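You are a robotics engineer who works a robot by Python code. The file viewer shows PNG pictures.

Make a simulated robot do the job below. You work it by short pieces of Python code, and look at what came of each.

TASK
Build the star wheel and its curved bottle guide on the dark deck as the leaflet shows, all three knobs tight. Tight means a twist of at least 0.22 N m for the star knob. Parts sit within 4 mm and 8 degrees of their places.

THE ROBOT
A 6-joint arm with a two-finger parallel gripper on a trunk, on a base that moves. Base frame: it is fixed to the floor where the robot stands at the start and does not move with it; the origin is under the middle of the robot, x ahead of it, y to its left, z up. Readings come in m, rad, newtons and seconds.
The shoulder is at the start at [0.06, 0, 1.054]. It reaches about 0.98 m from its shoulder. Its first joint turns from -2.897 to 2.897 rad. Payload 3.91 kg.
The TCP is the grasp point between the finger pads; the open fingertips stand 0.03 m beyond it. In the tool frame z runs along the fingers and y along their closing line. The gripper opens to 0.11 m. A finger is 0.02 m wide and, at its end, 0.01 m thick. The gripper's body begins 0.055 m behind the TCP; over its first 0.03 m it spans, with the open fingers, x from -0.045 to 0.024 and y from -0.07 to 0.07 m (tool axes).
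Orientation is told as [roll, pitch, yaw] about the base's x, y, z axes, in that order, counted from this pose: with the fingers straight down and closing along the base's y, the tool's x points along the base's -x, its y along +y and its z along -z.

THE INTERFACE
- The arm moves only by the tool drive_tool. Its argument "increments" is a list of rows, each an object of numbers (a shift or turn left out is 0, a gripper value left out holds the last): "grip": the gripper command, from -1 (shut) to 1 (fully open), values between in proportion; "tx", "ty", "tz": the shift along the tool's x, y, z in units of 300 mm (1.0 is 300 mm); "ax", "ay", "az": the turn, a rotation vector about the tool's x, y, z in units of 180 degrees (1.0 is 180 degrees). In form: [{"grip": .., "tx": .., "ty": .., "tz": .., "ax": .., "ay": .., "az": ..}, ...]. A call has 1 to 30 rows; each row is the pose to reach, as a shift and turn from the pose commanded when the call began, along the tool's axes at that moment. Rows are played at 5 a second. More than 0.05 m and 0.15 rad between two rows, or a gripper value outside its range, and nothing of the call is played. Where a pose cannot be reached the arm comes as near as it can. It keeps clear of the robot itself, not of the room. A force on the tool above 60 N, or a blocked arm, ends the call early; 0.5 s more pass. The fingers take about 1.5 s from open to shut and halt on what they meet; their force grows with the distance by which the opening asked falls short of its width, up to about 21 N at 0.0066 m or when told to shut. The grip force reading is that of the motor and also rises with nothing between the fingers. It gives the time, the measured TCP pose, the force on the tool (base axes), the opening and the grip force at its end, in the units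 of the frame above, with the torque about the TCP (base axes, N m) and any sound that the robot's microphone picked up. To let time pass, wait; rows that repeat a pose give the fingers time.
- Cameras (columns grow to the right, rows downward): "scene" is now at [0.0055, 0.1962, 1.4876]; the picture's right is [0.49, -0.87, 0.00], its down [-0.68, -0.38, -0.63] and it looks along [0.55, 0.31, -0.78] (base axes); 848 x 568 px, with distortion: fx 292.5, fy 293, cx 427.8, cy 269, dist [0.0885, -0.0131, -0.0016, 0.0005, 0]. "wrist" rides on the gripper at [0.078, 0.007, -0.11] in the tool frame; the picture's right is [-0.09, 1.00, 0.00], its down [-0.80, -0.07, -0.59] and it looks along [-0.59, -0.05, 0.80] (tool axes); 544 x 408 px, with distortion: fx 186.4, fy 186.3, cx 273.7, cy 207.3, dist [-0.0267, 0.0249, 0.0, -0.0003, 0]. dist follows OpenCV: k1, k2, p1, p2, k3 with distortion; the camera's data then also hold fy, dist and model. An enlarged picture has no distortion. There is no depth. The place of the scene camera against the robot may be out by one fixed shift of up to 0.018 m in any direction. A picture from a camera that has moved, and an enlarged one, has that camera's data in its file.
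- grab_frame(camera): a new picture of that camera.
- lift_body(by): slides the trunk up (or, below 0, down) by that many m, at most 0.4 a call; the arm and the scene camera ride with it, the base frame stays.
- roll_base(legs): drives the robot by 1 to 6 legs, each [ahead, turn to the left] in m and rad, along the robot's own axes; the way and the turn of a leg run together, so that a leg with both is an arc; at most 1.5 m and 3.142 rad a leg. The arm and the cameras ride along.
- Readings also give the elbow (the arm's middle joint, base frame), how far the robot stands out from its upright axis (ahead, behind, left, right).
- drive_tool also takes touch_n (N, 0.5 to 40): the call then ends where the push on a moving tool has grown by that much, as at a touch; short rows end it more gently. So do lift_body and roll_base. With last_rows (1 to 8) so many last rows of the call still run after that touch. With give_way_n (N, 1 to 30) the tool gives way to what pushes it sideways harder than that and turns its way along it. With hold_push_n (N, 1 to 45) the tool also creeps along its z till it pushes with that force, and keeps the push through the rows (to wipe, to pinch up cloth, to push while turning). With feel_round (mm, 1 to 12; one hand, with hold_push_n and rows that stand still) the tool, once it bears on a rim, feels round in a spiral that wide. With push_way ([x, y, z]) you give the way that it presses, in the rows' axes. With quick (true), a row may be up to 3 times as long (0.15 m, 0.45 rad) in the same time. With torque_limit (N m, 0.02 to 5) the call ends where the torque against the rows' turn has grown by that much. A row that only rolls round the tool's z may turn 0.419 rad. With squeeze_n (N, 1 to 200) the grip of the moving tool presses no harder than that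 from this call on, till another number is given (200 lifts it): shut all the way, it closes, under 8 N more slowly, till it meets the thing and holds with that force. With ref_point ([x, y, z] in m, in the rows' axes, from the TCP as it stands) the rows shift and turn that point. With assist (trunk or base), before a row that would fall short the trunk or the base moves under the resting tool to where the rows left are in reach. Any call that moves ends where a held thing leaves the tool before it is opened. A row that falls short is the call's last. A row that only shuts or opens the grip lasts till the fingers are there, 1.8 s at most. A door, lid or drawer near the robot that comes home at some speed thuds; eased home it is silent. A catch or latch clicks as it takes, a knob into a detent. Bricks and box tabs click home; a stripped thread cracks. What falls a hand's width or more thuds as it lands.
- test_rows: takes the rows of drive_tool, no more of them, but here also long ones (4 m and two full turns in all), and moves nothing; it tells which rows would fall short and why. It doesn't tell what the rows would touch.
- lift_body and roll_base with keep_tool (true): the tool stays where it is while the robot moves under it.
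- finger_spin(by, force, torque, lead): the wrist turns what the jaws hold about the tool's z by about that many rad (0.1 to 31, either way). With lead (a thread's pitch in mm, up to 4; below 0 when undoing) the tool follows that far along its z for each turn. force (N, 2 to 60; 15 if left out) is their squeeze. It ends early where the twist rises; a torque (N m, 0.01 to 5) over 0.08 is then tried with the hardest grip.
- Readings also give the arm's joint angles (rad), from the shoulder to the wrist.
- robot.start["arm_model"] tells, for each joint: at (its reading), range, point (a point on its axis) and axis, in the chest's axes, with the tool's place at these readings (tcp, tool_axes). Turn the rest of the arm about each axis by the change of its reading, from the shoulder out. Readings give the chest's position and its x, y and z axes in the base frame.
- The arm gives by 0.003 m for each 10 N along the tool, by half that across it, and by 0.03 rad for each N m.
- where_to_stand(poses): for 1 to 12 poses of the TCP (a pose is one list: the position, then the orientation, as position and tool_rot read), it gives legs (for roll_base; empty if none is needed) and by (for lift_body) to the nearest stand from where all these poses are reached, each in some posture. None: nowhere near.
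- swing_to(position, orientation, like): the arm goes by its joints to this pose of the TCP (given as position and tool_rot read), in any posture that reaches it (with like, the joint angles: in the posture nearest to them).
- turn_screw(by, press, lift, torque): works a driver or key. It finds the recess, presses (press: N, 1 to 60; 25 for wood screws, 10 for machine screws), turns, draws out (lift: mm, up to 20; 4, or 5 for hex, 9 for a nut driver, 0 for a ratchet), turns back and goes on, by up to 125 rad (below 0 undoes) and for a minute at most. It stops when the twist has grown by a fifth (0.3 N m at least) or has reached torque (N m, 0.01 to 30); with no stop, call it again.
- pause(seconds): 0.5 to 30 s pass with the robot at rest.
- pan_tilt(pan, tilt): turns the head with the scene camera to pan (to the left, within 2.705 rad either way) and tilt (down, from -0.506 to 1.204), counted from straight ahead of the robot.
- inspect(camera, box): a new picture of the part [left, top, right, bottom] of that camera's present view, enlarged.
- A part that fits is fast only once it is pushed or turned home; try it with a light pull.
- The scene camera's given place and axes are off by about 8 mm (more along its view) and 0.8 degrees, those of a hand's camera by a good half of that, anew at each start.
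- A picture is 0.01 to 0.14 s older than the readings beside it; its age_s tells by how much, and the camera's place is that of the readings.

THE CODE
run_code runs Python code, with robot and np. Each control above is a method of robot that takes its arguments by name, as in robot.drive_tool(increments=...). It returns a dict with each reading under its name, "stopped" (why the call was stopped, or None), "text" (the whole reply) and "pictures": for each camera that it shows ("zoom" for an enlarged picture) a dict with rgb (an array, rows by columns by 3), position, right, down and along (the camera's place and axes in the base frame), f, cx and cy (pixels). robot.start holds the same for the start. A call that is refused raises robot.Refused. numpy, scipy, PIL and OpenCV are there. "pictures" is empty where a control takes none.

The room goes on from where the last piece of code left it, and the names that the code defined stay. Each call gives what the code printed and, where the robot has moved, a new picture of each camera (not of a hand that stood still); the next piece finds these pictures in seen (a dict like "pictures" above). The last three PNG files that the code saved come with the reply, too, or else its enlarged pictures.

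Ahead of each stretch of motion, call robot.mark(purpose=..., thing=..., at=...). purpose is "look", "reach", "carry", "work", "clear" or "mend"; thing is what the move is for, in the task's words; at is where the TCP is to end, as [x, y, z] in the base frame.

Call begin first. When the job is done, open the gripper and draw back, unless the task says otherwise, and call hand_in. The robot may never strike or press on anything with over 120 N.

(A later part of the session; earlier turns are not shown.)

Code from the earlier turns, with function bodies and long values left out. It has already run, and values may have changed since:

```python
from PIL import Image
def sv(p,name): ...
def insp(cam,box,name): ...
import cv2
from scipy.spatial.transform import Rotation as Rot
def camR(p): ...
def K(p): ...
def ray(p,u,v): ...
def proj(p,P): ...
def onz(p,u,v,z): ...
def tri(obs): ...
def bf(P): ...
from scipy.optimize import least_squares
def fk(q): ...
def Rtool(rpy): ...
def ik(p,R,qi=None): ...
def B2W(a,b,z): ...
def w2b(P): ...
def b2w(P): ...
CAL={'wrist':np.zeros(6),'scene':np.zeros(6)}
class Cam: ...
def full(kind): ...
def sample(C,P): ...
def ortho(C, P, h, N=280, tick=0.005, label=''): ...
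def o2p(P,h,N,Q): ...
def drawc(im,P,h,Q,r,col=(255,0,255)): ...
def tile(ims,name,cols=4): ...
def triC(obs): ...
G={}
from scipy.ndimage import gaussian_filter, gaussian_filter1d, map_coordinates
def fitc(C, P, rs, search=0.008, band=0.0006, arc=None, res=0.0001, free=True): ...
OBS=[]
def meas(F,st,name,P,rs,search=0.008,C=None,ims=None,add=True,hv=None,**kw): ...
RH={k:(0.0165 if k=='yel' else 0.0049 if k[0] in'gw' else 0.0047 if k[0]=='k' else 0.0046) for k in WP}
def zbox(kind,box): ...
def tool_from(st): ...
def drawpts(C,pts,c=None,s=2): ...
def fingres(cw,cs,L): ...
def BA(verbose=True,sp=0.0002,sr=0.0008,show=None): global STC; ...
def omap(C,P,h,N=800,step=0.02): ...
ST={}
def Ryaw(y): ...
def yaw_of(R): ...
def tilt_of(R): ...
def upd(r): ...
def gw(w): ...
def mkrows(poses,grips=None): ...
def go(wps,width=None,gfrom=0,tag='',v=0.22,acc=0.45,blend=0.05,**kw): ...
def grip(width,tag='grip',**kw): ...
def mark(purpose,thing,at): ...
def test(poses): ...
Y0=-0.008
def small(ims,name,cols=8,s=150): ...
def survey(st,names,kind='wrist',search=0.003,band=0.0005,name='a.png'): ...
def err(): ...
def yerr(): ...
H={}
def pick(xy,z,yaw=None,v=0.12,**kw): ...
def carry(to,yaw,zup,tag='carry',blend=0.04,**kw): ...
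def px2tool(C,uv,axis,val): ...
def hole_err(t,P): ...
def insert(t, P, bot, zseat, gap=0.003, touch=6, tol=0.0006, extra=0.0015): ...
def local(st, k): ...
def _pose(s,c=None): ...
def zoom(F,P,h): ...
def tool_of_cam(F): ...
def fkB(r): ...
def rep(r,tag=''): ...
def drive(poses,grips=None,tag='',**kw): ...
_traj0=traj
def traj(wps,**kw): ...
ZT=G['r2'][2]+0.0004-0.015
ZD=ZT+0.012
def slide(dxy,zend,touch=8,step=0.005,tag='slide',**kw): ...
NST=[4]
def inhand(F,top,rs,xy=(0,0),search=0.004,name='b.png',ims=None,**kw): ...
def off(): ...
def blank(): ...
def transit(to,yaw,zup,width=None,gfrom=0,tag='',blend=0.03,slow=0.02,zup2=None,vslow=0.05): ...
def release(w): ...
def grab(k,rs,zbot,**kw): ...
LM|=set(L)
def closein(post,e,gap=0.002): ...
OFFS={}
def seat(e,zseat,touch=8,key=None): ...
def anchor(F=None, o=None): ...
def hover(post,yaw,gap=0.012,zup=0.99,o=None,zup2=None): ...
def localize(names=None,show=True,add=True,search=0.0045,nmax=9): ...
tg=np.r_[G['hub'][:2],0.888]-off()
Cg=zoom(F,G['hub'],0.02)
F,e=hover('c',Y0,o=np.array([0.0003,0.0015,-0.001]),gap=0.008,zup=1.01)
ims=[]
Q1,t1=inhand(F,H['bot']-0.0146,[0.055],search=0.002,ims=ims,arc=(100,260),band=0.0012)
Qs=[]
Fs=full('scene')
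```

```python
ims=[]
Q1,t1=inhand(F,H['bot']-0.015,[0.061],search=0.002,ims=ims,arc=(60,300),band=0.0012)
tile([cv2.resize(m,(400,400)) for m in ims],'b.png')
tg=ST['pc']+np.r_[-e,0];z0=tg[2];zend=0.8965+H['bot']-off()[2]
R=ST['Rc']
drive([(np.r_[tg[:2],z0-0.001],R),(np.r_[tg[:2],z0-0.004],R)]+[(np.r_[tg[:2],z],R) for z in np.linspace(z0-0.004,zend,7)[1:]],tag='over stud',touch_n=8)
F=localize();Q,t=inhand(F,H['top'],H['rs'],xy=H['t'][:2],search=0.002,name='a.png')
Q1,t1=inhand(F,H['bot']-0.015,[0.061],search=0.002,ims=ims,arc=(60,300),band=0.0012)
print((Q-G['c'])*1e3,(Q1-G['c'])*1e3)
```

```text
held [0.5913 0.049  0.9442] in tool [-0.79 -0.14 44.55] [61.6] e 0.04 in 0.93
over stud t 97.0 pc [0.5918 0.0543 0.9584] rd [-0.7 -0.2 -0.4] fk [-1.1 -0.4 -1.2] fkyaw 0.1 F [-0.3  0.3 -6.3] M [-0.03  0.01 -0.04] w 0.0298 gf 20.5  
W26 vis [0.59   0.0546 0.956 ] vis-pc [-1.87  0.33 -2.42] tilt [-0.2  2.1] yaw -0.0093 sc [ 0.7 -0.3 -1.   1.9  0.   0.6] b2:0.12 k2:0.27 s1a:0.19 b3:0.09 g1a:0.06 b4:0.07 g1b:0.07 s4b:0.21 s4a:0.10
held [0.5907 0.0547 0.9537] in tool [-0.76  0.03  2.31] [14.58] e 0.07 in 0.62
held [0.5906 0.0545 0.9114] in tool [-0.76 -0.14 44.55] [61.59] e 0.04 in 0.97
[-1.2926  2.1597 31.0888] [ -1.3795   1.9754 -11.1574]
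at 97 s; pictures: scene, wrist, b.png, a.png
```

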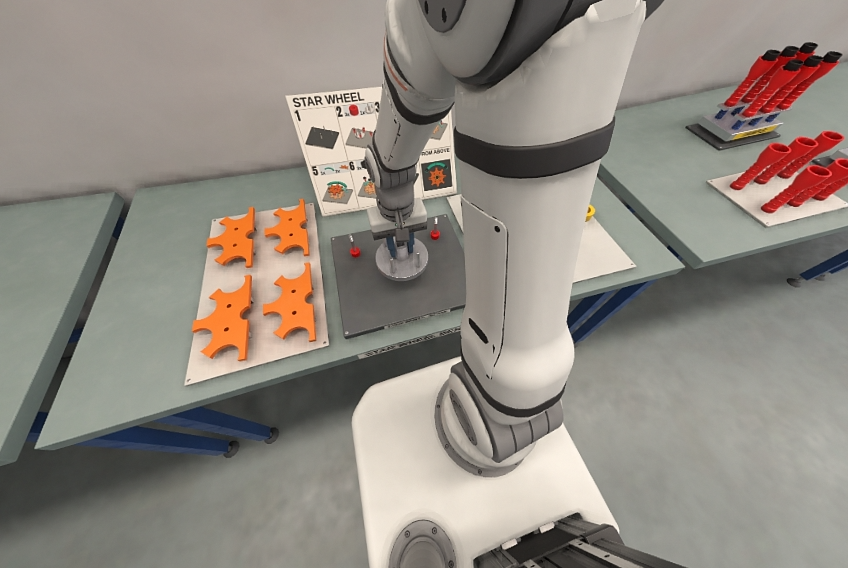

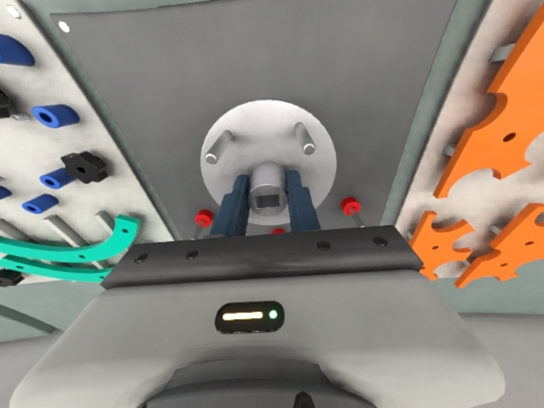

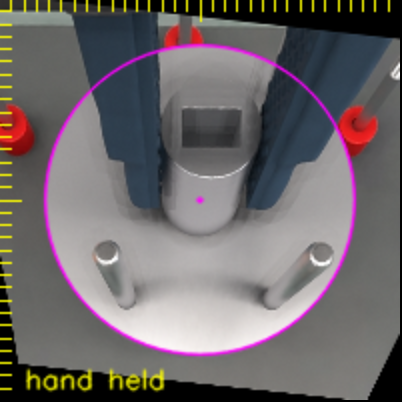

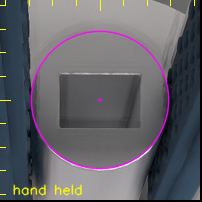

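```python
def seat(e,zseat,touch=8,key=None,lead=(0.0,0.0005,0.001),extra=0.002):
    o=off();p=ST['pc'].copy();R=ST['Rc'].copy();xy=p[:2]-e
    if key: OFFS[key]=o.copy()
    zend=zseat+H['bot']-o[2]-extra;z1=p[2]-lead[-1];m=max(1,int(np.ceil((z1-zend)/0.005)))
    r=drive([(np.r_[xy,p[2]-d],R) for d in lead]+[(np.r_[xy,z],R) for z in np.linspace(z1,zend,m+1)[1:]],tag='seat',touch_n=touch)
    F=localize();h=ST['pv'][2]-H['bot']-zseat;print('above seat mm %.1f'%(h*1e3));return F,h
F,h=seat(np.array([-0.0012,0.0018]),ZD,touch=12,key='c',lead=(-0.001,0,0.001))
Q,t=inhand(F,H['top'],H['rs'],xy=H['t'][:2],search=0.002,name='a.png');print((Q-G['c'])*1e3)
Image.fromarray(zoom(F,Q,0.03).rgb).save('b.png')
```

```text
seat t 100.3 pc [0.593  0.0525 0.899 ] rd [-2.2 -2.1 -0.4] fk [-0.5 -1.4  1.2] fkyaw 1.4 F [-3.4 -0.5  0.7] M [-0.35  0.09 -0.05] w 0.0298 gf 20.7  
W27 vis [0.5914 0.0519 0.8987] vis-pc [-1.64 -0.64 -0.29] tilt [0.6 2.3] yaw -0.0099 sc [ 1.3  0.7 -0.4  0.5 -1.1  3.2] c:0.08 k2:0.14 s3b:0.07 g1b:0.09
above seat mm 0.1
held [0.5917 0.0519 0.8964] in tool [-0.35  0.02  2.31] [14.72] e 0.09 in 0.67
[ -0.2718  -0.6099 -26.1347]
at 100 s; pictures: scene, wrist, a.png, b.png
```

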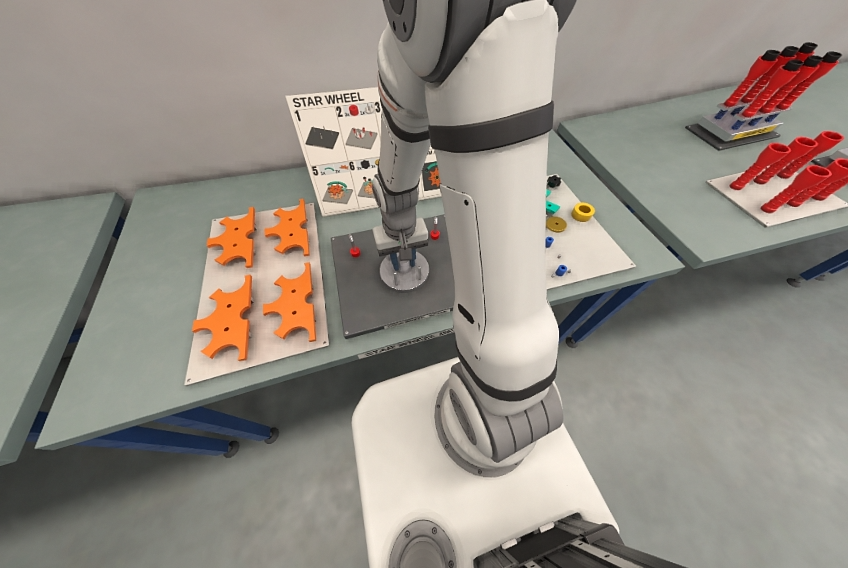

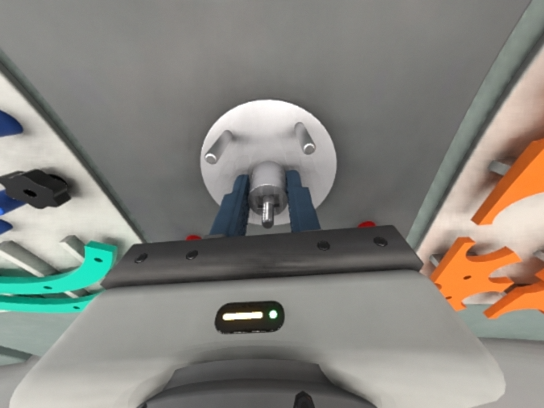

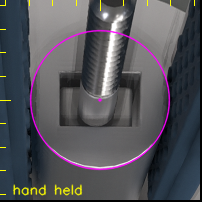

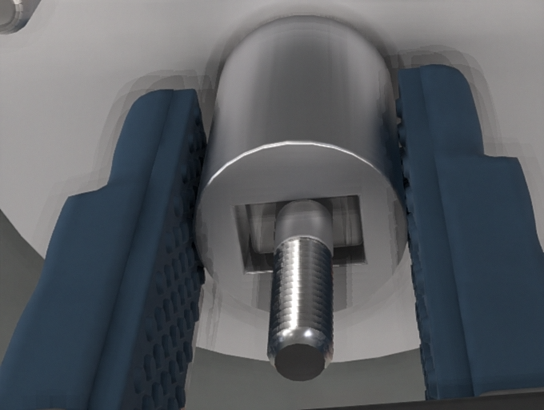

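```python
def transit(to,yaw,zup,width=None,gfrom=0,tag='',blend=0.03,zup2=None,slow=(0.005,0.002,0.0005,0.0),via=None):
    p=ST['pc'];y=yaw_of(ST['Rc']) if 'yaw' not in ST else ST['yaw'];to=np.array(to[:3],float);z2=zup if zup2 is None else zup2
    wps=[np.r_[p[:2],zup,y]]+([] if via is None else [np.array(v,float) for v in via])+[np.r_[to[:2],z2,yaw],np.r_[to+[0,0,slow[0]*0.6],yaw]]
    bl=[blend]+[0.06]*(len(wps)-3)+[min(blend,(z2-to[2])*0.4),0]
    ps=_traj0(wps,blend=bl)
    ps=[q for i,q in enumerate(ps) if i<len(ps)-3 or q[0][2]>to[2]+slow[0]+0.002]+[(to+[0,0,d],ps[-1][1]) for d in slow]
    for a,b in zip([(ST['pc'],ST['Rc'])]+ps,ps): assert np.linalg.norm(a[0]-b[0])<0.05 and Rot.from_matrix(a[1].T@b[1]).magnitude()<0.15
    gs=None if width is None else [gw(width) if i>=gfrom else None for i in range(len(ps))]
    r=drive(ps,gs,tag=tag)
    if r['stopped']: raise Exception(r['stopped'])
    return r
BA(sp=0.001,sr=0.0015,verbose=False,show=['c','p1','p2','p3','g1a','g1b','g1c','s1a','s1b','s3a','s3b','b1','b2'])
LM-={'k2'}
mark('clear','hub',ST['pc']+[0,0,0.09])
release(0.048)
YG=Y0+np.pi/2
mark('reach','bottle guide',np.r_[G['g1b'][:2],0.872])
transit(np.r_[G['g1b'][:2],0.892]-np.array([-0.001,-0.001,-0.001]),YG,0.985,tag='reach',zup2=0.975)
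F=localize()
```

```text
wrist [ 4.7476 -0.0083  0.1674  0.5914 -3.9157 10.8691] sd [0.18 0.46 1.24 0.61 0.63 0.73]
scene [ 5.9671  6.594  14.6164 10.151   7.0599  4.4419] sd [0.84 0.91 1.35 1.21 1.19 1.08]
c [0.592  0.0524 0.9223] [0.62 0.29 1.2 ]
p1 [0.6853 0.1623 0.9142] [0.65 0.32 1.2 ]
p2 [0.7364 0.0516 0.9043] [0.65 0.29 1.2 ]
p3 [ 0.684  -0.0586  0.9143] [0.63 0.28 1.2 ]
g1a [ 0.6936 -0.1913  0.8501] [0.65 0.3  1.22]
g1b [ 0.7443 -0.3019  0.8502] [0.69 0.36 1.22]
g1c [ 0.6922 -0.4119  0.8502] [0.7  0.42 1.22]
s1a [0.6025 0.3177 0.8539] [0.67 0.42 1.22]
s1b [0.5444 0.3182 0.8539] [0.67 0.45 1.23]
s3a [0.8428 0.3162 0.8539] [0.77 0.48 1.23]
s3b [0.7847 0.3166 0.8539] [0.72 0.43 1.22]
b1 [ 0.4806 -0.1722  0.8514] [0.62 0.34 1.21]
b2 [ 0.5306 -0.1725  0.8514] [0.62 0.32 1.21]
bad []
open t 101.5 pc [0.593  0.0525 0.899 ] rd [-1.9 -2.  -0.6] fk [-0.2 -1.4  1.1] fkyaw 0.4 F [ 0.1 -0.6 -0.4] M [ 0.01 -0.01 -0.01] w 0.0475 gf 0.0  ['mean force: [-0.38, -0.32, -0.94]']
reach t 106.2 pc [ 0.7453 -0.3009  0.893 ] rd [ 1.   0.5 -0.1] fk [0.4 0.2 0.4] fkyaw -0.6 F [ 0.1 -0.3 -0.5] M [0.03 0.02 0.02] w 0.0475 gf 0.1  
W28 vis [ 0.7451 -0.3003  0.8913] vis-pc [-0.24  0.66 -1.69] tilt [-6.3  3.7] yaw 1.5605 sc [-0.  -0.7 -0.6  0.6  0.4 -0.4] g1b:0.06 g2b:0.09 b5:0.06 b4:0.06 b6:0.06 b3:0.08 b2:0.04 b1:0.03
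at 106 s; pictures: scene, wrist, a.png
```

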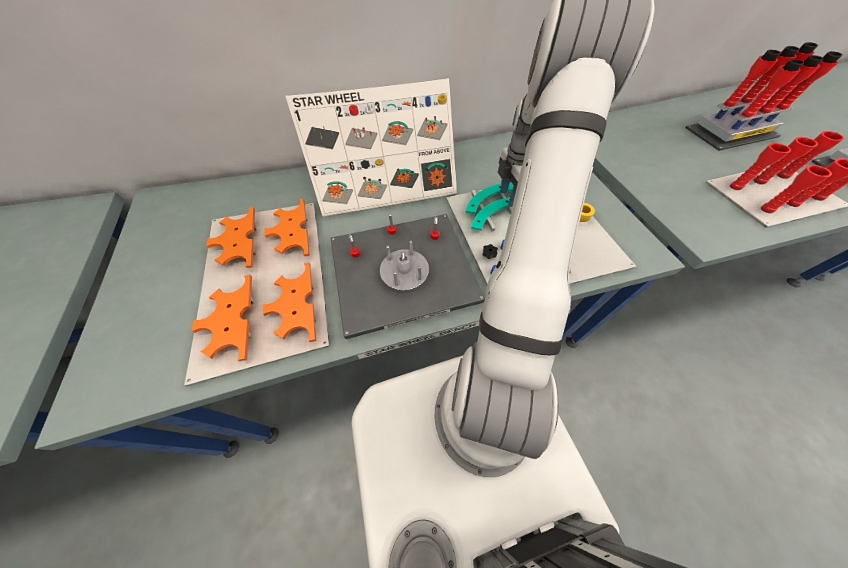

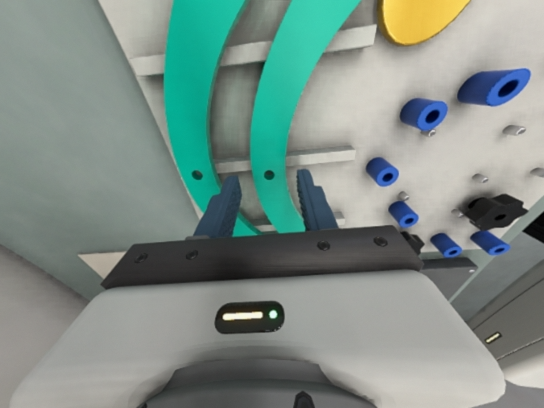

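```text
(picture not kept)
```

```python
def down(xyz,yaw=None,dz=0.001):
    tg=np.array(xyz,float)-off()+[0,0,dz];y=yaw_of(ST['Rc']) if yaw is None else yaw
    zm=ST['pc'][2]+(tg[2]-ST['pc'][2])*0.35
    r=go([np.r_[tg[:2],zm,y],np.r_[tg,y]],v=0.08,acc=0.25,blend=0.006,tag='down')
    if r['stopped']: raise Exception('stopped')
down(np.r_[G['g1b'][:2],0.8722])
H['rs']=[0.00484];LM-={'g1a','g1c','g1b'}
F=grab('g1b',H['rs'],G['g1b'][2]-0.010)
Image.fromarray(zoom(F,G['g1b'],0.04).rgb).save('b.png')
def arcfit(F,C0,z,rs,arc,band=0.002):
    C=zoom(F,np.r_[C0[:2],z]+np.r_[np.mean(rs)*np.cos(np.radians(np.mean(arc))),np.mean(rs)*np.sin(np.radians(np.mean(arc))),0],0.06)
    return C
P=np.r_[G['g1b'][:2]+[-0.01,-0.045],G['g1b'][2]];Image.fromarray(omap(zoom(F,P,0.07),P,0.07,N=700)).save('c.png')
```

```text
down t 107.3 pc [ 0.7446 -0.3026  0.8749] rd [-0.1 -0.9 -0.8] fk [ 0.1 -2.5 -0.7] fkyaw -1.5 F [-0.1  0.3  0.5] M [ 0.03  0.02 -0.02] w 0.0475 gf 0.1  
grip t 108.2 pc [ 0.7446 -0.3026  0.8749] rd [ 0.2 -0.9 -1.1] fk [-0.1 -2.3 -1.2] fkyaw -1.5 F [0.1 0.7 0.7] M [0.01 0.01 0.03] w 0.0305 gf 21.2  ['mean force: [0.06, -0.04, 0.02]']
W29 vis [ 0.7444 -0.3038  0.8721] vis-pc [-0.16 -1.25 -2.81] tilt [-6.2  3.3] yaw 1.5602 sc [ 0.6 -0.7  0.  -0.3 -0.8  0.2] g2b:0.04 b5:0.06 b4:0.01 b2:0.05 b1:0.06
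held [ 0.7449 -0.302   0.8502] in tool [-1.96 -0.51 21.89] [4.94] e 0.06 in 0.90
at 108 s; pictures: scene, wrist, a.png, b.png, c.png
```

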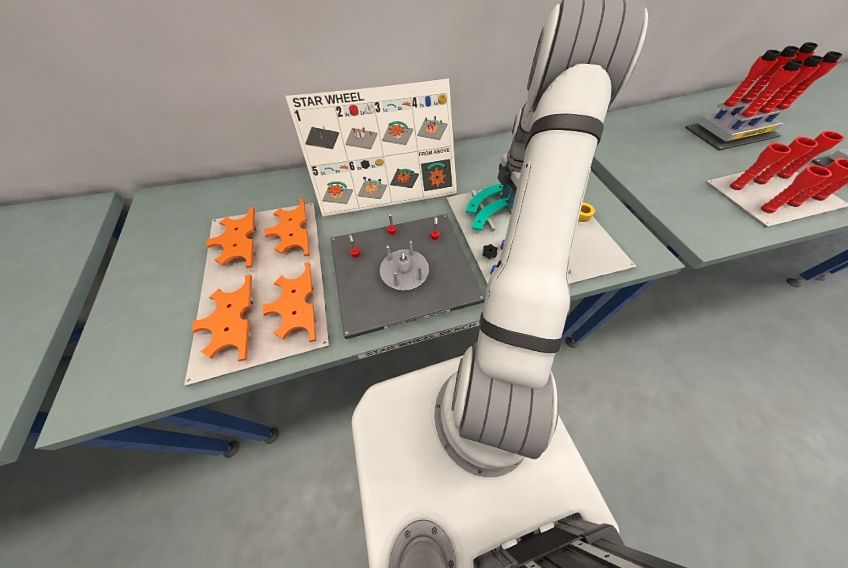

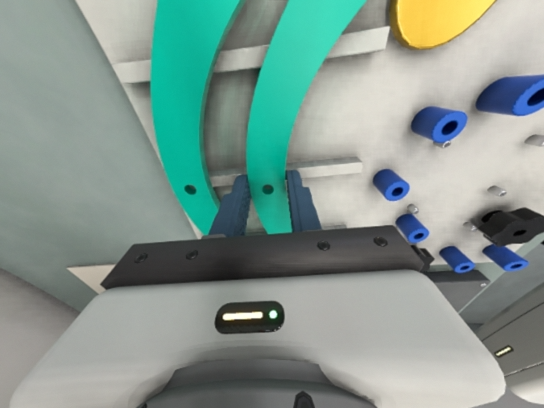

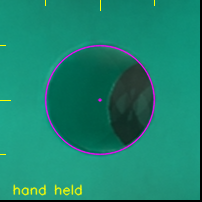

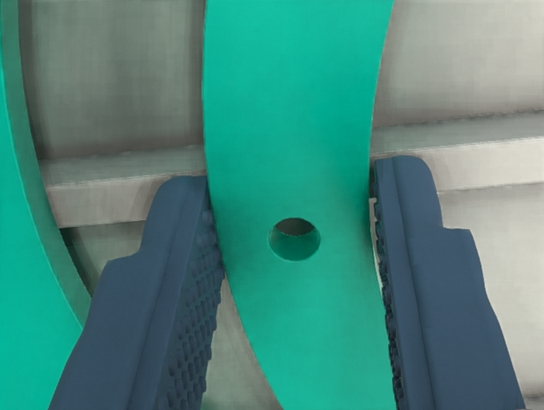

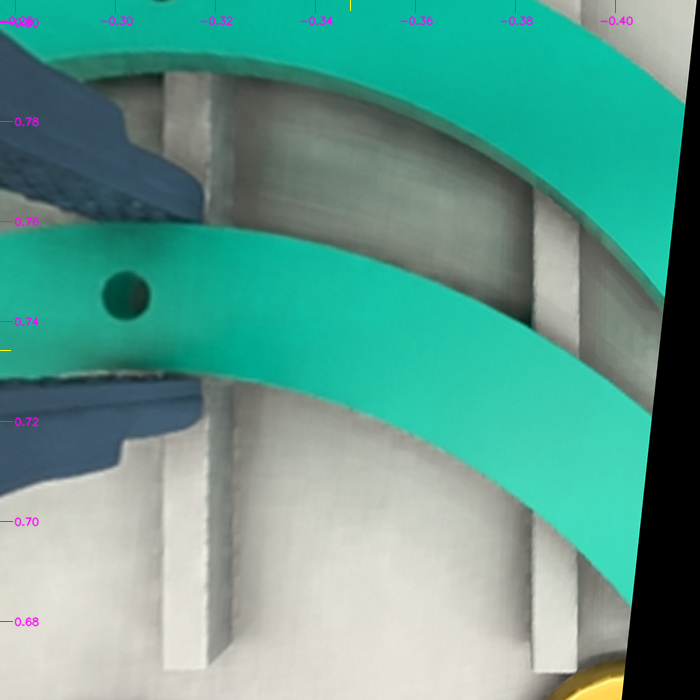

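```python
def edges(Cs,Pts,Nrm,band=0.0015):
    # sub-pixel edge offsets along normals; uses the first picture in Cs that holds the point
    d=np.arange(-band,band+1e-9,0.00004);out=np.full(len(Pts),np.nan);stg=np.zeros(len(Pts))
    for C in Cs:
        Hh,W=C.rgb.shape[:2];uv=C.proj(Pts);ok=(uv[:,0]>15)&(uv[:,0]<W-15)&(uv[:,1]>15)&(uv[:,1]<Hh-15)&np.isnan(out)
        if not ok.any(): continue
        Tn=np.cross(Nrm[ok],[0,0,1]);pr=0
        for s in (-0.0004,0,0.0004): pr=pr+sample(C,(Pts[ok]+s*Tn)[:,None,:]+d[None,:,None]*Nrm[ok][:,None,:]).astype(float)/3
        g=np.linalg.norm(gaussian_filter1d(pr,3,axis=1,order=1),axis=2);j=g.argmax(1);o=d[j];o[(j<2)|(j>len(d)-3)]=np.nan
        out[ok]=o;stg[ok]=g.max(1)
    return out,stg
def guide_pose(F,Q,yaw0,radii=None,Rh=0.1442):
    # Q: middle hole (top face); returns heading (centre -> middle hole) from the visible arcs
    an=np.radians(np.linspace(-7,-37,40));yaw=yaw0;rr=np.array([0.159,0.129] if radii is None else radii)
    ctr=lambda y:Q-Rh*np.array([np.cos(y),np.sin(y),0])
    Cs=[zoom(F,ctr(yaw)+Rh*np.array([np.cos(yaw+a),np.sin(yaw+a),0]),0.028) for a in np.radians([-12,-22,-32])]
    for it in range(2):
        N=np.c_[np.cos(yaw+an),np.sin(yaw+an),0*an];E=[];I=[]
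        for i in range(2):
            P=ctr(yaw)+rr[i]*N;o,_=edges(Cs,P,N,0.002 if it==0 else 0.0008);m=~np.isnan(o);E.append((P+o[:,None]*N)[m]);I+=[i]*m.sum()
        E=np.vstack(E);I=np.array(I)
        f=lambda x:np.r_[(np.linalg.norm(E-ctr(x[0]),axis=1)-x[1:][I])*1e3,(x[1:]-(rr if radii is None else radii))*(1 if radii is None else 2e4)]
        s=least_squares(f,np.r_[yaw,rr],loss='soft_l1',f_scale=0.05,x_scale=[1e-2,1e-3,1e-3]);yaw=s.x[0];rr=s.x[1:]
    print('guide heading %.4f'%yaw,'radii',rr*1e3,'med res %.3f'%np.median(abs(s.fun)),len(E));return yaw,rr
Qm=ST['pv']+ST['Rv']@H['t']
gy,GR=guide_pose(F,Qm,Y0)
Fs=full('scene');ims=[]
Qa=meas(Fs,'x','g1a',G['g1a'],0.00484,search=0.004,ims=ims,add=False);Qb=meas(Fs,'x','g2a',G['g2a'],0.00484,search=0.003,ims=ims,add=False)
Qa=Qa-(Qb-G['g2a']);v=Qa-Qm;v0=G['g1a']-G['g1b'];w0=G['g1a']-G['g1c']
gy2=np.arctan2(v[1],v[0])-np.arctan2(v0[1],v0[0])+np.arctan2(-w0[0],w0[1]);print('by scene',gy2)
w=G['p1']-G['p3'];YD=float(np.arctan2(-w[0],w[1]));print('deck',YD)
```

```text
guide heading 0.0083 radii [159.192  129.4126] med res 0.032 80
x g1a    [ 0.6926 -0.1926  0.8501] d [-1.   -1.31] r [4.84] e 0.04 in 0.86
x g2a    [ 0.7582 -0.1989  0.8501] d [ 0.04 -0.37] r [4.79] e 0.04 in 0.97
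by scene 0.008425362546604025
deck -0.006062781327102255
at 108 s; pictures: 433_zoom.png, 435_zoom.png, 436_zoom.png
```

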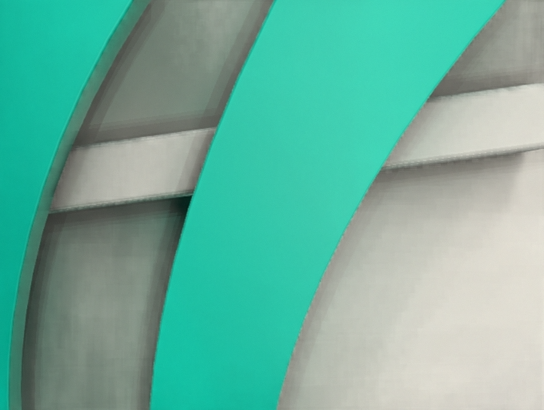

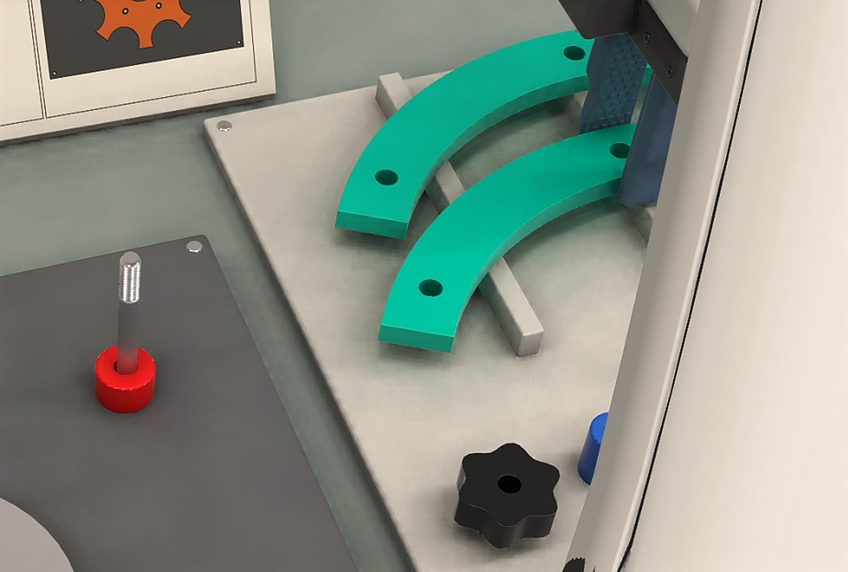

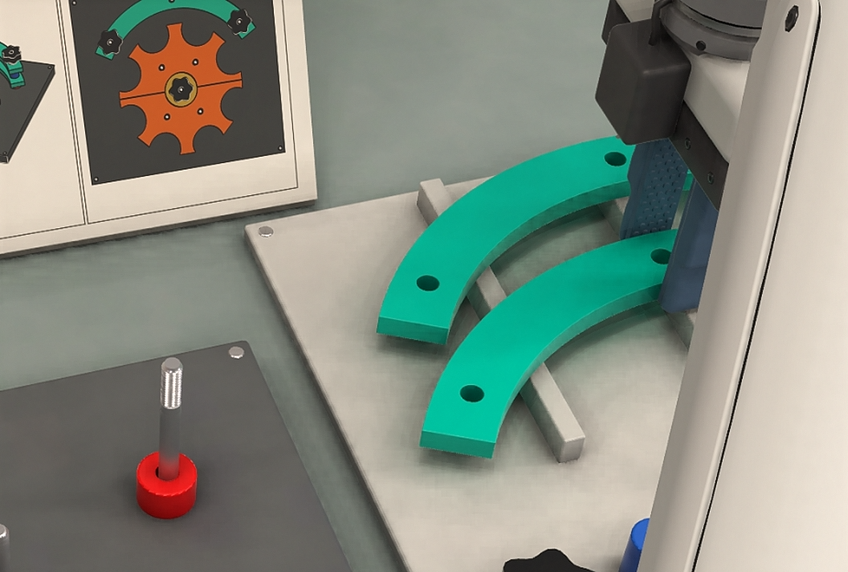

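```python
G['gtop']=np.r_[G['p2'][:2],G['p1'][2]]
mark('carry','bottle guide',np.r_[G['p2'][:2],ZD+0.015+H['bot']])
F,e=hover('gtop',YG+YD-gy,gap=0.009,zup=0.985,o=np.array([-0.0005,0.0,-0.002]))
Qm=ST['pv']+ST['Rv']@H['t'];gy,_=guide_pose(F,Qm,YD,GR)
def guide_scene(Qm,gy):
    Fs=full('scene');ims=[];out={}
    ref=[meas(Fs,'x',k,G[k],RH[k],search=0.002,ims=ims,add=False,band=0.0004)-G[k] for k in ['s1a','s3b']]
    for k,p in (('a','p1'),('c','p3')):
        v=G[p]-G['p2'];v[2]=0;P=Qm+Rot.from_euler('z',gy-YD).apply(v)
        Q=meas(Fs,'x',k,P,0.00484,search=0.004,ims=ims,add=False);print('   wrist-predicted minus post',((P-G[p])*1e3).round(2),'scene',((Q-np.mean(ref,0)-G[p])*1e3).round(2))
    small(ims,'b.png');Image.fromarray(zoom(Fs,Qm-[0.03,0,0],0.13).rgb).save('c.png')
guide_scene(Qm,gy)
```

```text
carry t 112.2 pc [0.7363 0.0496 0.9571] rd [-1.3 -1.8 -0.9] fk [-1.5 -1.4 -0.6] fkyaw 2.4 F [ 0.1 -0.3 -1. ] M [-0.01 -0.03  0.01] w 0.0305 gf 21.4  
W30 vis [0.7345 0.0482 0.9552] vis-pc [-1.87 -1.42 -1.91] tilt [-7.4 -2.6] yaw 1.5495 sc [ 0.1  0.3 -0.  -0.1  0.   0.1] c:0.00
held [0.7352 0.0499 0.9333] in tool [-1.89 -0.63 21.9 ] [4.9] e 0.04 in 0.97
hole-post mm [-1.2  -1.65]
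guide heading -0.0038 radii [159.1928 129.3827] med res 0.046 80
x s1a    [0.6029 0.3177 0.8539] d [ 0.45 -0.07] r [4.85] e 0.04 in 1.00
x s3b    [0.7851 0.3166 0.8539] d [0.42 0.02] r [4.81] e 0.04 in 0.99
x a      [0.6835 0.1604 0.9333] d [-0.43 -0.16] r [4.83] e 0.02 in 0.90
   wrist-predicted minus post [-1.44 -1.76 19.07] scene [-2.31 -1.9  19.07]
x c      [ 0.683  -0.0602  0.9333] d [-0.03  0.14] r [4.68] e 0.04 in 0.71
   wrist-predicted minus post [-0.95 -1.76 19.  ] scene [-1.41 -1.61 19.  ]
at 112 s; pictures: scene, wrist, a.png, b.png, c.png
```

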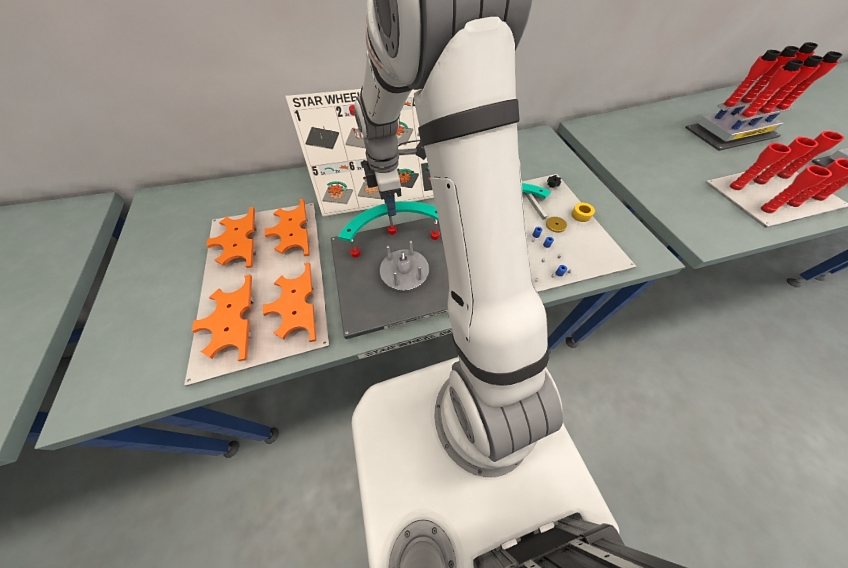

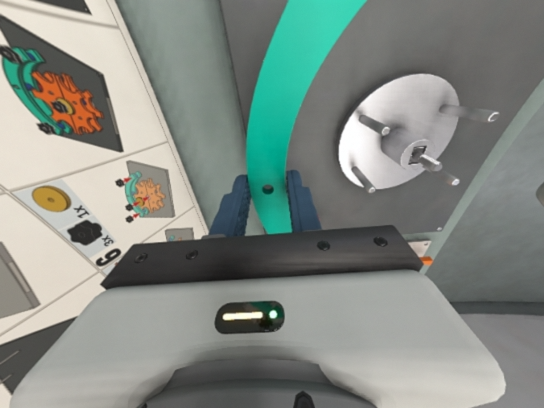

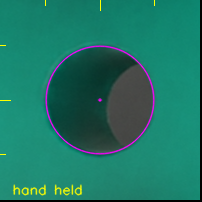

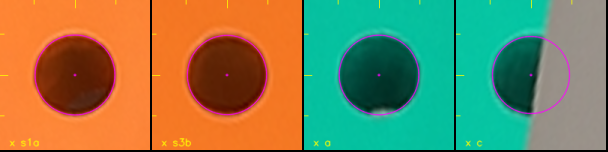

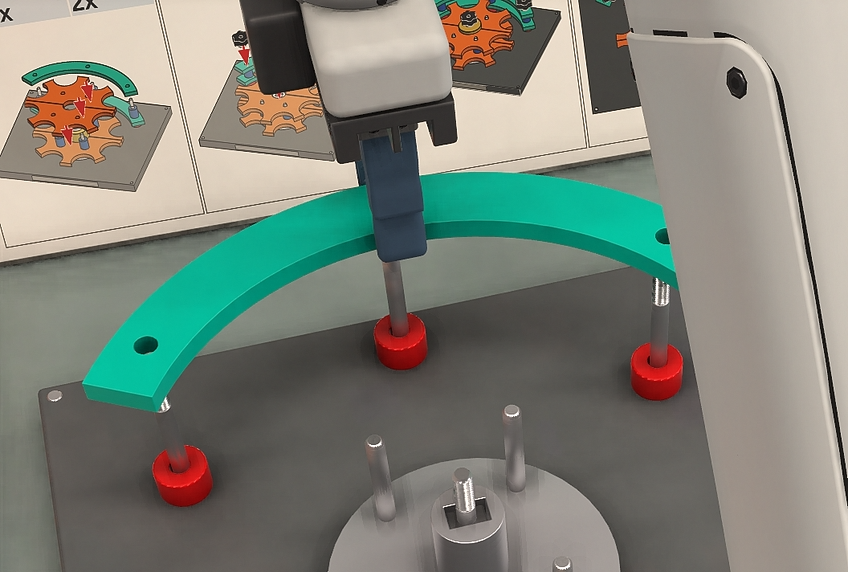

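```python
Fs=full('scene');ims=[]
for k,(a,b) in {'h1':(1,1),'h2':(1,-1),'h3':(-1,-1),'h4':(-1,1)}.items():
    G[k]=np.r_[G['c'][:2],0.9044]+Rot.from_euler('z',YD).apply([0.04*a,0.029*b,0]);RH[k]=0.0025
    meas(Fs,'S30',k,G[k],RH[k],search=0.0015,ims=ims,band=0.0004,add=False)
for k in ['c']: meas(Fs,'S30',k,G[k],RH[k],search=0.0015,ims=ims,band=0.0004,add=False)
for k in ['h1','h2','h3','h4','c']: meas(F,F.st,k,G[k],RH[k],search=0.0015,ims=ims,band=0.0004,add=False)
tile(ims,'d.png',5)
dz=G['gtop'][2]+0.0025+H['bot']-ST['pv'][2];tg=ST['pc']+np.r_[0.0014,0.0017,dz];R=Ryaw(yaw_of(ST['Rc'])-0.003)
drive([(np.r_[tg[:2],tg[2]-dz*s],R) for s in (0.7,0.4,0.15,0)],tag='near')
F=localize();Qm=ST['pv']+ST['Rv']@H['t'];gy,_=guide_pose(F,Qm,YD,GR);guide_scene(Qm,gy)
tile(ims,'a.png',5)
```

```text
S30 h1     [0.633  0.0804 0.9044] d [ 0.86 -0.79] r [2.52] e 0.04 in 0.68
S30 h2     [0.6328 0.0223 0.9044] d [ 0.96 -0.86] r [2.76] e 0.04 in 0.72
S30 h3     [0.5525 0.0229 0.9044] d [ 0.72 -0.74] r [2.62] e 0.04 in 0.70
S30 h4     [0.553  0.0809 0.9044] d [ 0.79 -0.78] r [2.56] e 0.02 in 0.90
S30 c      [0.5922 0.0521 0.9223] d [ 0.17 -0.29] r [2.95] e 0.02 in 0.81
W30 h1     [0.6326 0.0808 0.9044] d [ 0.44 -0.33] r [2.63] e 0.04 in 0.78
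W30 h2     [0.6323 0.0229 0.9044] d [ 0.53 -0.27] r [2.63] e 0.05 in 0.81
W30 h3     [0.5521 0.0233 0.9044] d [ 0.29 -0.38] r [2.6] e 0.08 in 0.80
W30 h4     [0.5527 0.081  0.9044] d [ 0.56 -0.61] r [2.5] e 0.04 in 0.72
W30 c      [0.592  0.0524 0.9223] d [-0. -0.] r [2.97] e 0.02 in 0.97
near t 113.3 pc [0.7377 0.0513 0.9506] rd [-1.1 -0.6 -1. ] fk [-1.2 -1.4 -0.9] fkyaw 5.5 F [ 0.2 -0.1 -2. ] M [ 0.01  0.01 -0.02] w 0.0305 gf 21.2  
W31 vis [0.737  0.05   0.9486] vis-pc [-0.73 -1.31 -1.93] tilt [-6.6 -2.7] yaw 1.5485 sc [ 0.4 -0.9 -0.6  0.2  0.2 -0.2] c:0.01
guide heading -0.0047 radii [159.1927 129.3805] med res 0.043 80
x s1a    [0.6029 0.3177 0.8539] d [0.46 0.  ] r [4.84] e 0.04 in 1.00
x s3b    [0.7852 0.3167 0.8539] d [0.45 0.1 ] r [4.81] e 0.06 in 0.98
x a      [0.6848 0.1627 0.9267] d [-1.74  0.27] r [4.83] e 0.02 in 0.88
   wrist-predicted minus post [ 1.19  0.11 12.48] scene [-1.01  0.33 12.48]
x c      [ 0.6844 -0.0576  0.9267] d [-1.14  0.85] r [4.69] e 0.06 in 0.69
   wrist-predicted minus post [ 1.5   0.1  12.41] scene [-0.1   0.9  12.41]
at 113 s; pictures: scene, wrist, b.png, c.png, a.png
```

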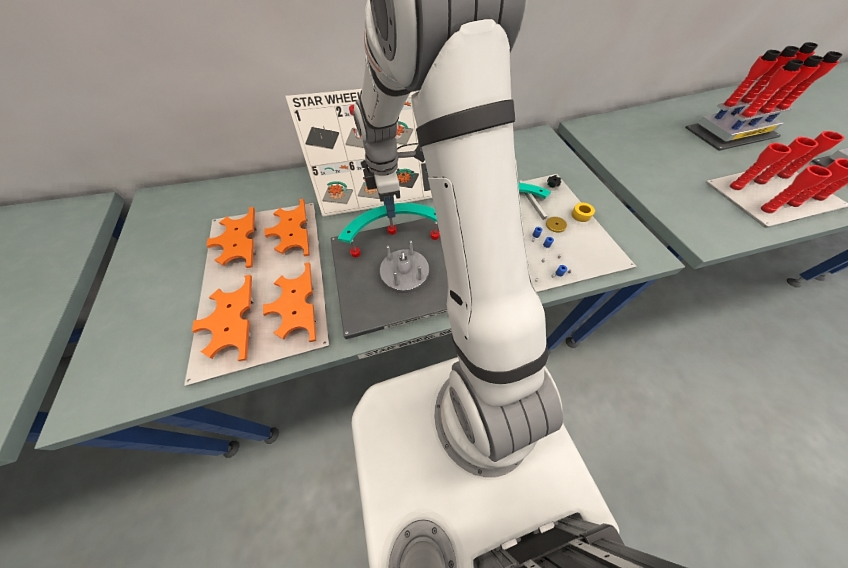

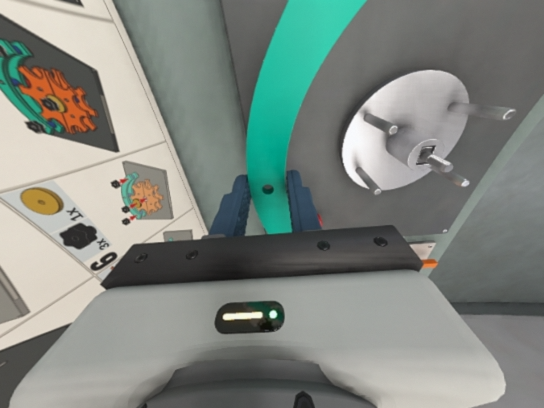

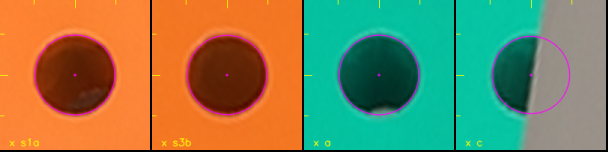

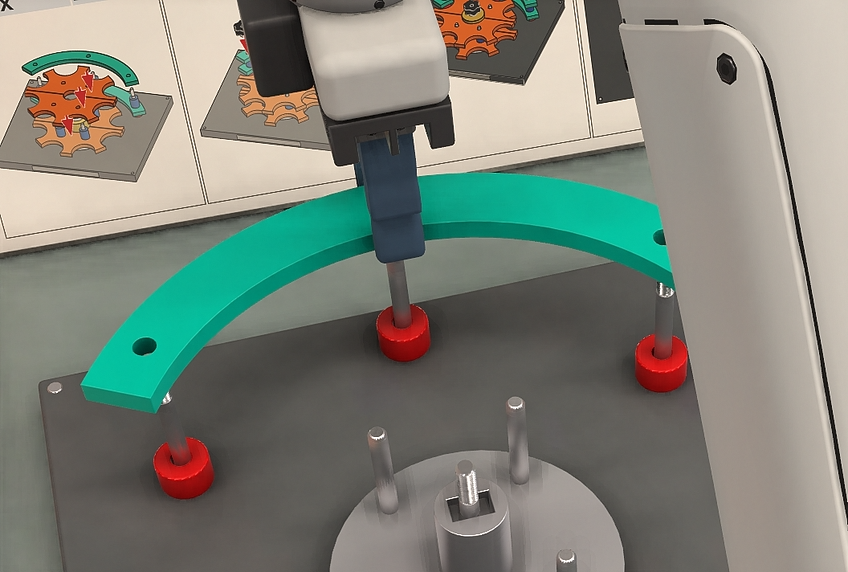

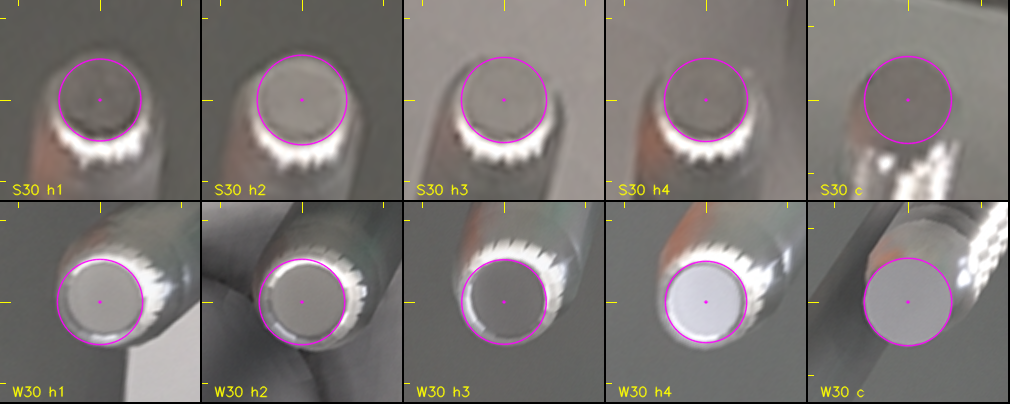

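```python
for k in ['h1','h2','h3','h4']: G[k]=G[k]+[0.00052,-0.00045,0];RH[k]=0.0026
LM|={'h1','h2','h3','h4'}
F=localize(add=False);Qm=ST['pv']+ST['Rv']@H['t'];gy,_=guide_pose(F,Qm,YD,GR);guide_scene(Qm,gy);print((Qm-G['p2'])*1e3)
```

```text
W32 vis [0.7364 0.0502 0.948 ] vis-pc [-1.32 -1.13 -2.55] tilt [-5.9 -2.8] yaw 1.5479 sc [ 1.1 -1.3  0.  -0.5 -0.1  0.3] h2:0.19 c:0.10 h1:0.04 h3:0.22 h4:0.16
guide heading -0.0053 radii [159.1927 129.3949] med res 0.042 80
x s1a    [0.6029 0.3177 0.8539] d [ 0.46 -0.  ] r [4.83] e 0.04 in 1.00
x s3b    [0.7852 0.3167 0.8539] d [0.45 0.1 ] r [4.81] e 0.05 in 0.98
x a      [0.6854 0.1628 0.9261] d [-0.61  0.15] r [4.85] e 0.02 in 0.88
   wrist-predicted minus post [ 0.67  0.34 11.85] scene [-0.4   0.44 11.85]
x c      [ 0.685  -0.0578  0.9261] d [0.16 0.47] r [4.64] e 0.05 in 0.69
   wrist-predicted minus post [ 0.84  0.34 11.78] scene [ 0.55  0.76 11.78]
[ 0.7559  0.3761 21.811 ]
at 113 s; pictures: a.png, b.png, c.png
```

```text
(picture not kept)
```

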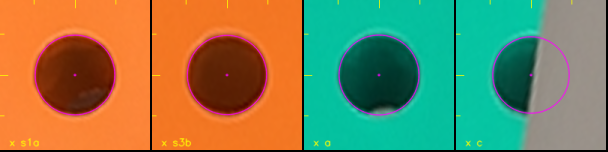

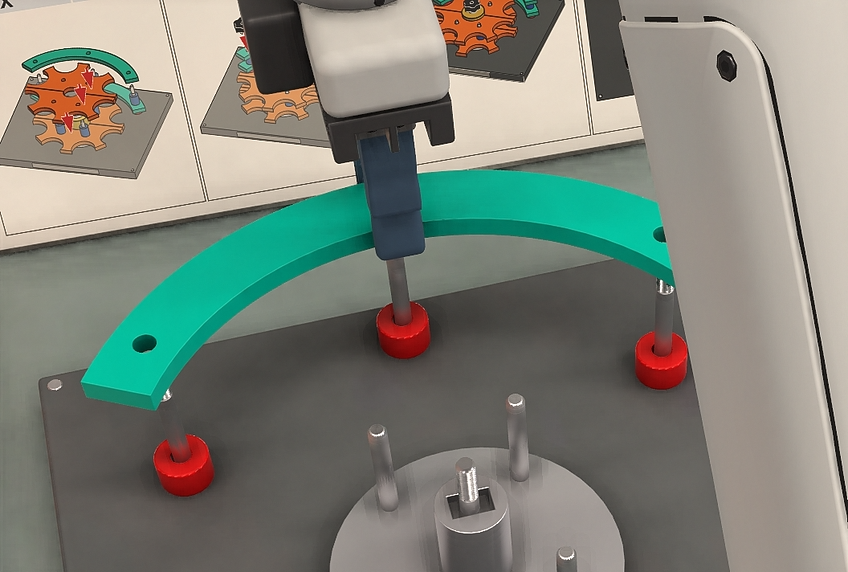

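```python
F,h=seat(np.array([0.0004,0.0003]),ZD+0.015,touch=5,key='gtop',lead=(0.001,),extra=0.0015)
Fs=full('scene');Image.fromarray(zoom(Fs,np.r_[0.70,0.052,ST['pv'][2]-0.025],0.13).rgb).save('a.png')
```

```text
seat t 115.4 pc [0.7373 0.051  0.9236] rd [-0.7 -0.8  0.2] fk [-1.7 -1.8 -0.2] fkyaw 1.6 F [-2.8 -2.2 -1. ] M [-0.08  0.03 -0.02] w 0.0305 gf 21.2 stopped in row 8: the force on the tool changed by as much as was asked; the commanded pose now lies on the row's line, as far along as the tool got 
W33 vis [0.7362 0.05   0.9228] vis-pc [-1.16 -1.01 -0.84] tilt [-9.   5.3] yaw 1.5446 sc [ 0.6  0.5 -0.3  0.3 -0.4  0.8] h2:0.45 c:0.03 h1:0.04
above seat mm 36.8
at 115 s; pictures: scene, wrist, a.png
```

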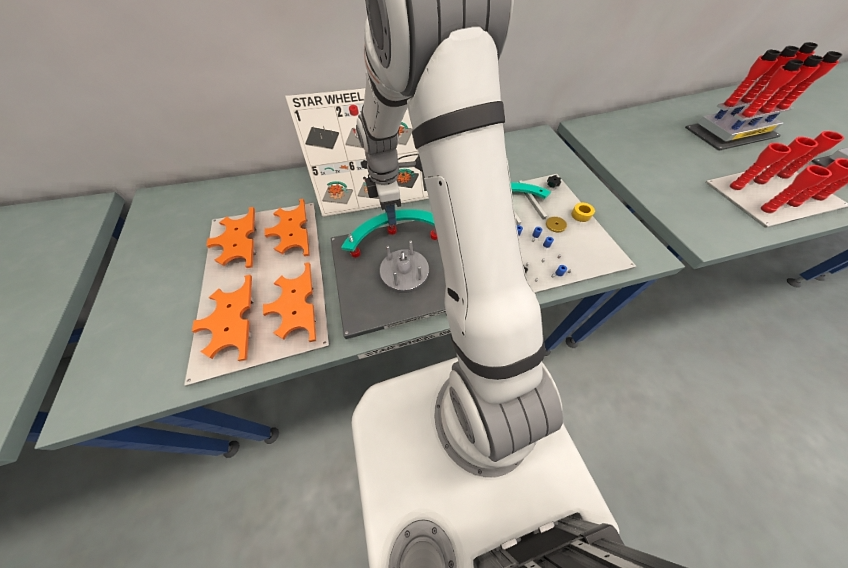

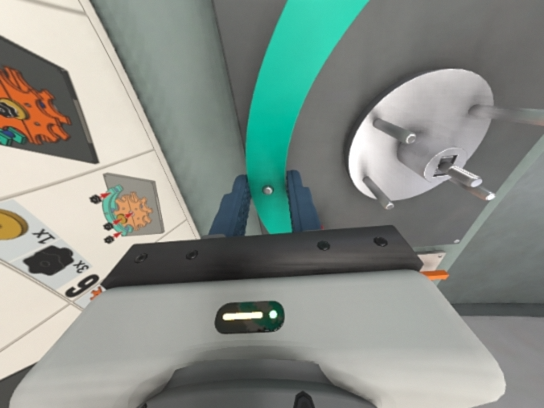

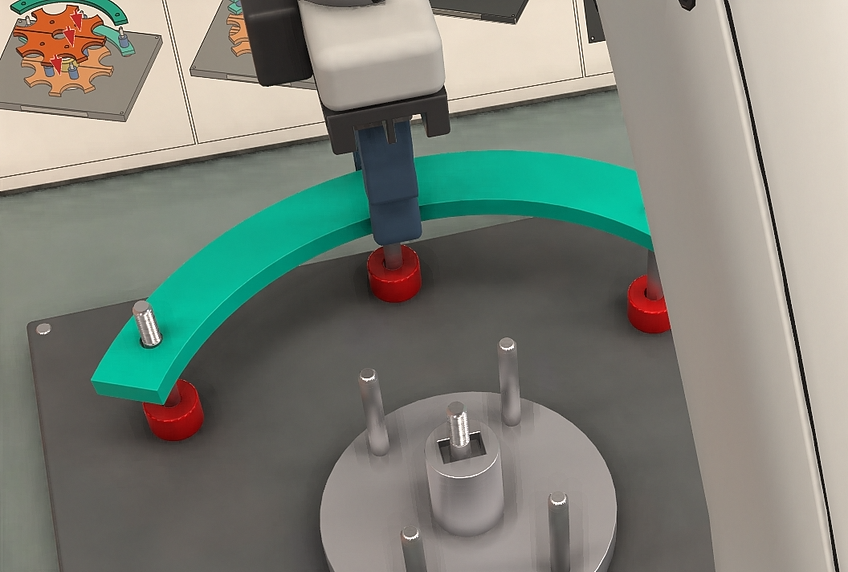

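```python
def guide_pose3(F,Q,yaw0,Rh=0.1442):
    an=np.radians(np.linspace(-5,-37,50));o,_=F.pose();x=np.array([0,0,yaw0,0,0,0.])
    def frame(x): return Rot.from_rotvec([x[0],x[1],0]).as_matrix()@Rot.from_euler('z',x[2]).as_matrix(),Q+x[3:]
    loc=lambda r,a:np.c_[r*np.cos(a)-Rh,r*np.sin(a),0*a]
    R,c=frame(x);Cs=[zoom(F,(c+loc(Rh,np.array([a]))@R.T)[0],0.028) for a in np.radians([-12,-22,-32])]
    for it in range(3):
        R,c=frame(x);N=np.c_[np.cos(an),np.sin(an),0*an]@R.T;E=[];I=[]
        for i in range(2):
            P=c+loc(GR[i],an)@R.T;d,_=edges(Cs,P,N,0.0025 if it==0 else 0.0008);m=~np.isnan(d);E.append((P+d[:,None]*N)[m]);I+=[i]*m.sum()
        E=np.vstack(E);I=np.array(I);D=E-o
        def f(x):
            R,c=frame(x);nn=R[:,2];X=o+D*(((c-o)@nn)/(D@nn))[:,None];l=(X-c)@R
            return np.r_[(np.hypot(l[:,0]+Rh,l[:,1])-GR[I])*1e3,x[1]*3,x[3:]*300]
        s=least_squares(f,x,loss='soft_l1',f_scale=0.05,x_scale=[1e-2]*3+[1e-3]*3);x=s.x
    print('guide roll,pitch,yaw',x[:3].round(4),'shift',(x[3:]*1e3).round(2),'med res %.3f'%np.median(abs(s.fun)))
    R,c=frame(x)
    for k in ('p1','p2','p3'):
        v=Rot.from_euler('z',-YD).apply(G[k]-G['p2']);v[2]=0;Pt=c+R@v;Pb=c+R@(v-[0,0,0.01]);print('  ',k,'top',((Pt-G[k])[:2]*1e3).round(2),'bottom',((Pb-G[k])[:2]*1e3).round(2),'z bottom %.4f'%Pb[2])
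    return x
Qm=ST['pv']+ST['Rv']@H['t'];x=guide_pose3(F,Qm,YD)
ims=[];P2=meas(F,'x','p2',G['p2'],0.0026,search=0.002,ims=ims,add=False);Q,t=inhand(F,H['top'],H['rs'],xy=H['t'][:2],search=0.002,ims=ims)
tile(ims,'a.png');Image.fromarray(zoom(F,Qm,0.015).rgb).save('b.png');Image.fromarray(zoom(Fs,G['p1']-[0,0,0.015],0.015).rgb).save('c.png')
```

```text
guide roll,pitch,yaw [-0.0857  0.0003 -0.0045] shift [-0.16  0.    0.01] med res 0.037
   p1 top [ 0.02 -0.36] bottom [ 0.02 -1.22] z bottom 0.8814
   p2 top [0.19 0.12] bottom [ 0.19 -0.73] z bottom 0.8909
   p3 top [0.37 0.45] bottom [ 0.36 -0.41] z bottom 0.9004
x p2     [0.7364 0.0519 0.9043] d [-0.04  0.3 ] r [2.59] e 0.10 in 0.52
held [0.7367 0.0517 0.9009] in tool [-1.91 -0.6  21.9 ] [4.81] e 0.06 in 0.64
at 115 s; pictures: a.png, b.png, c.png
```

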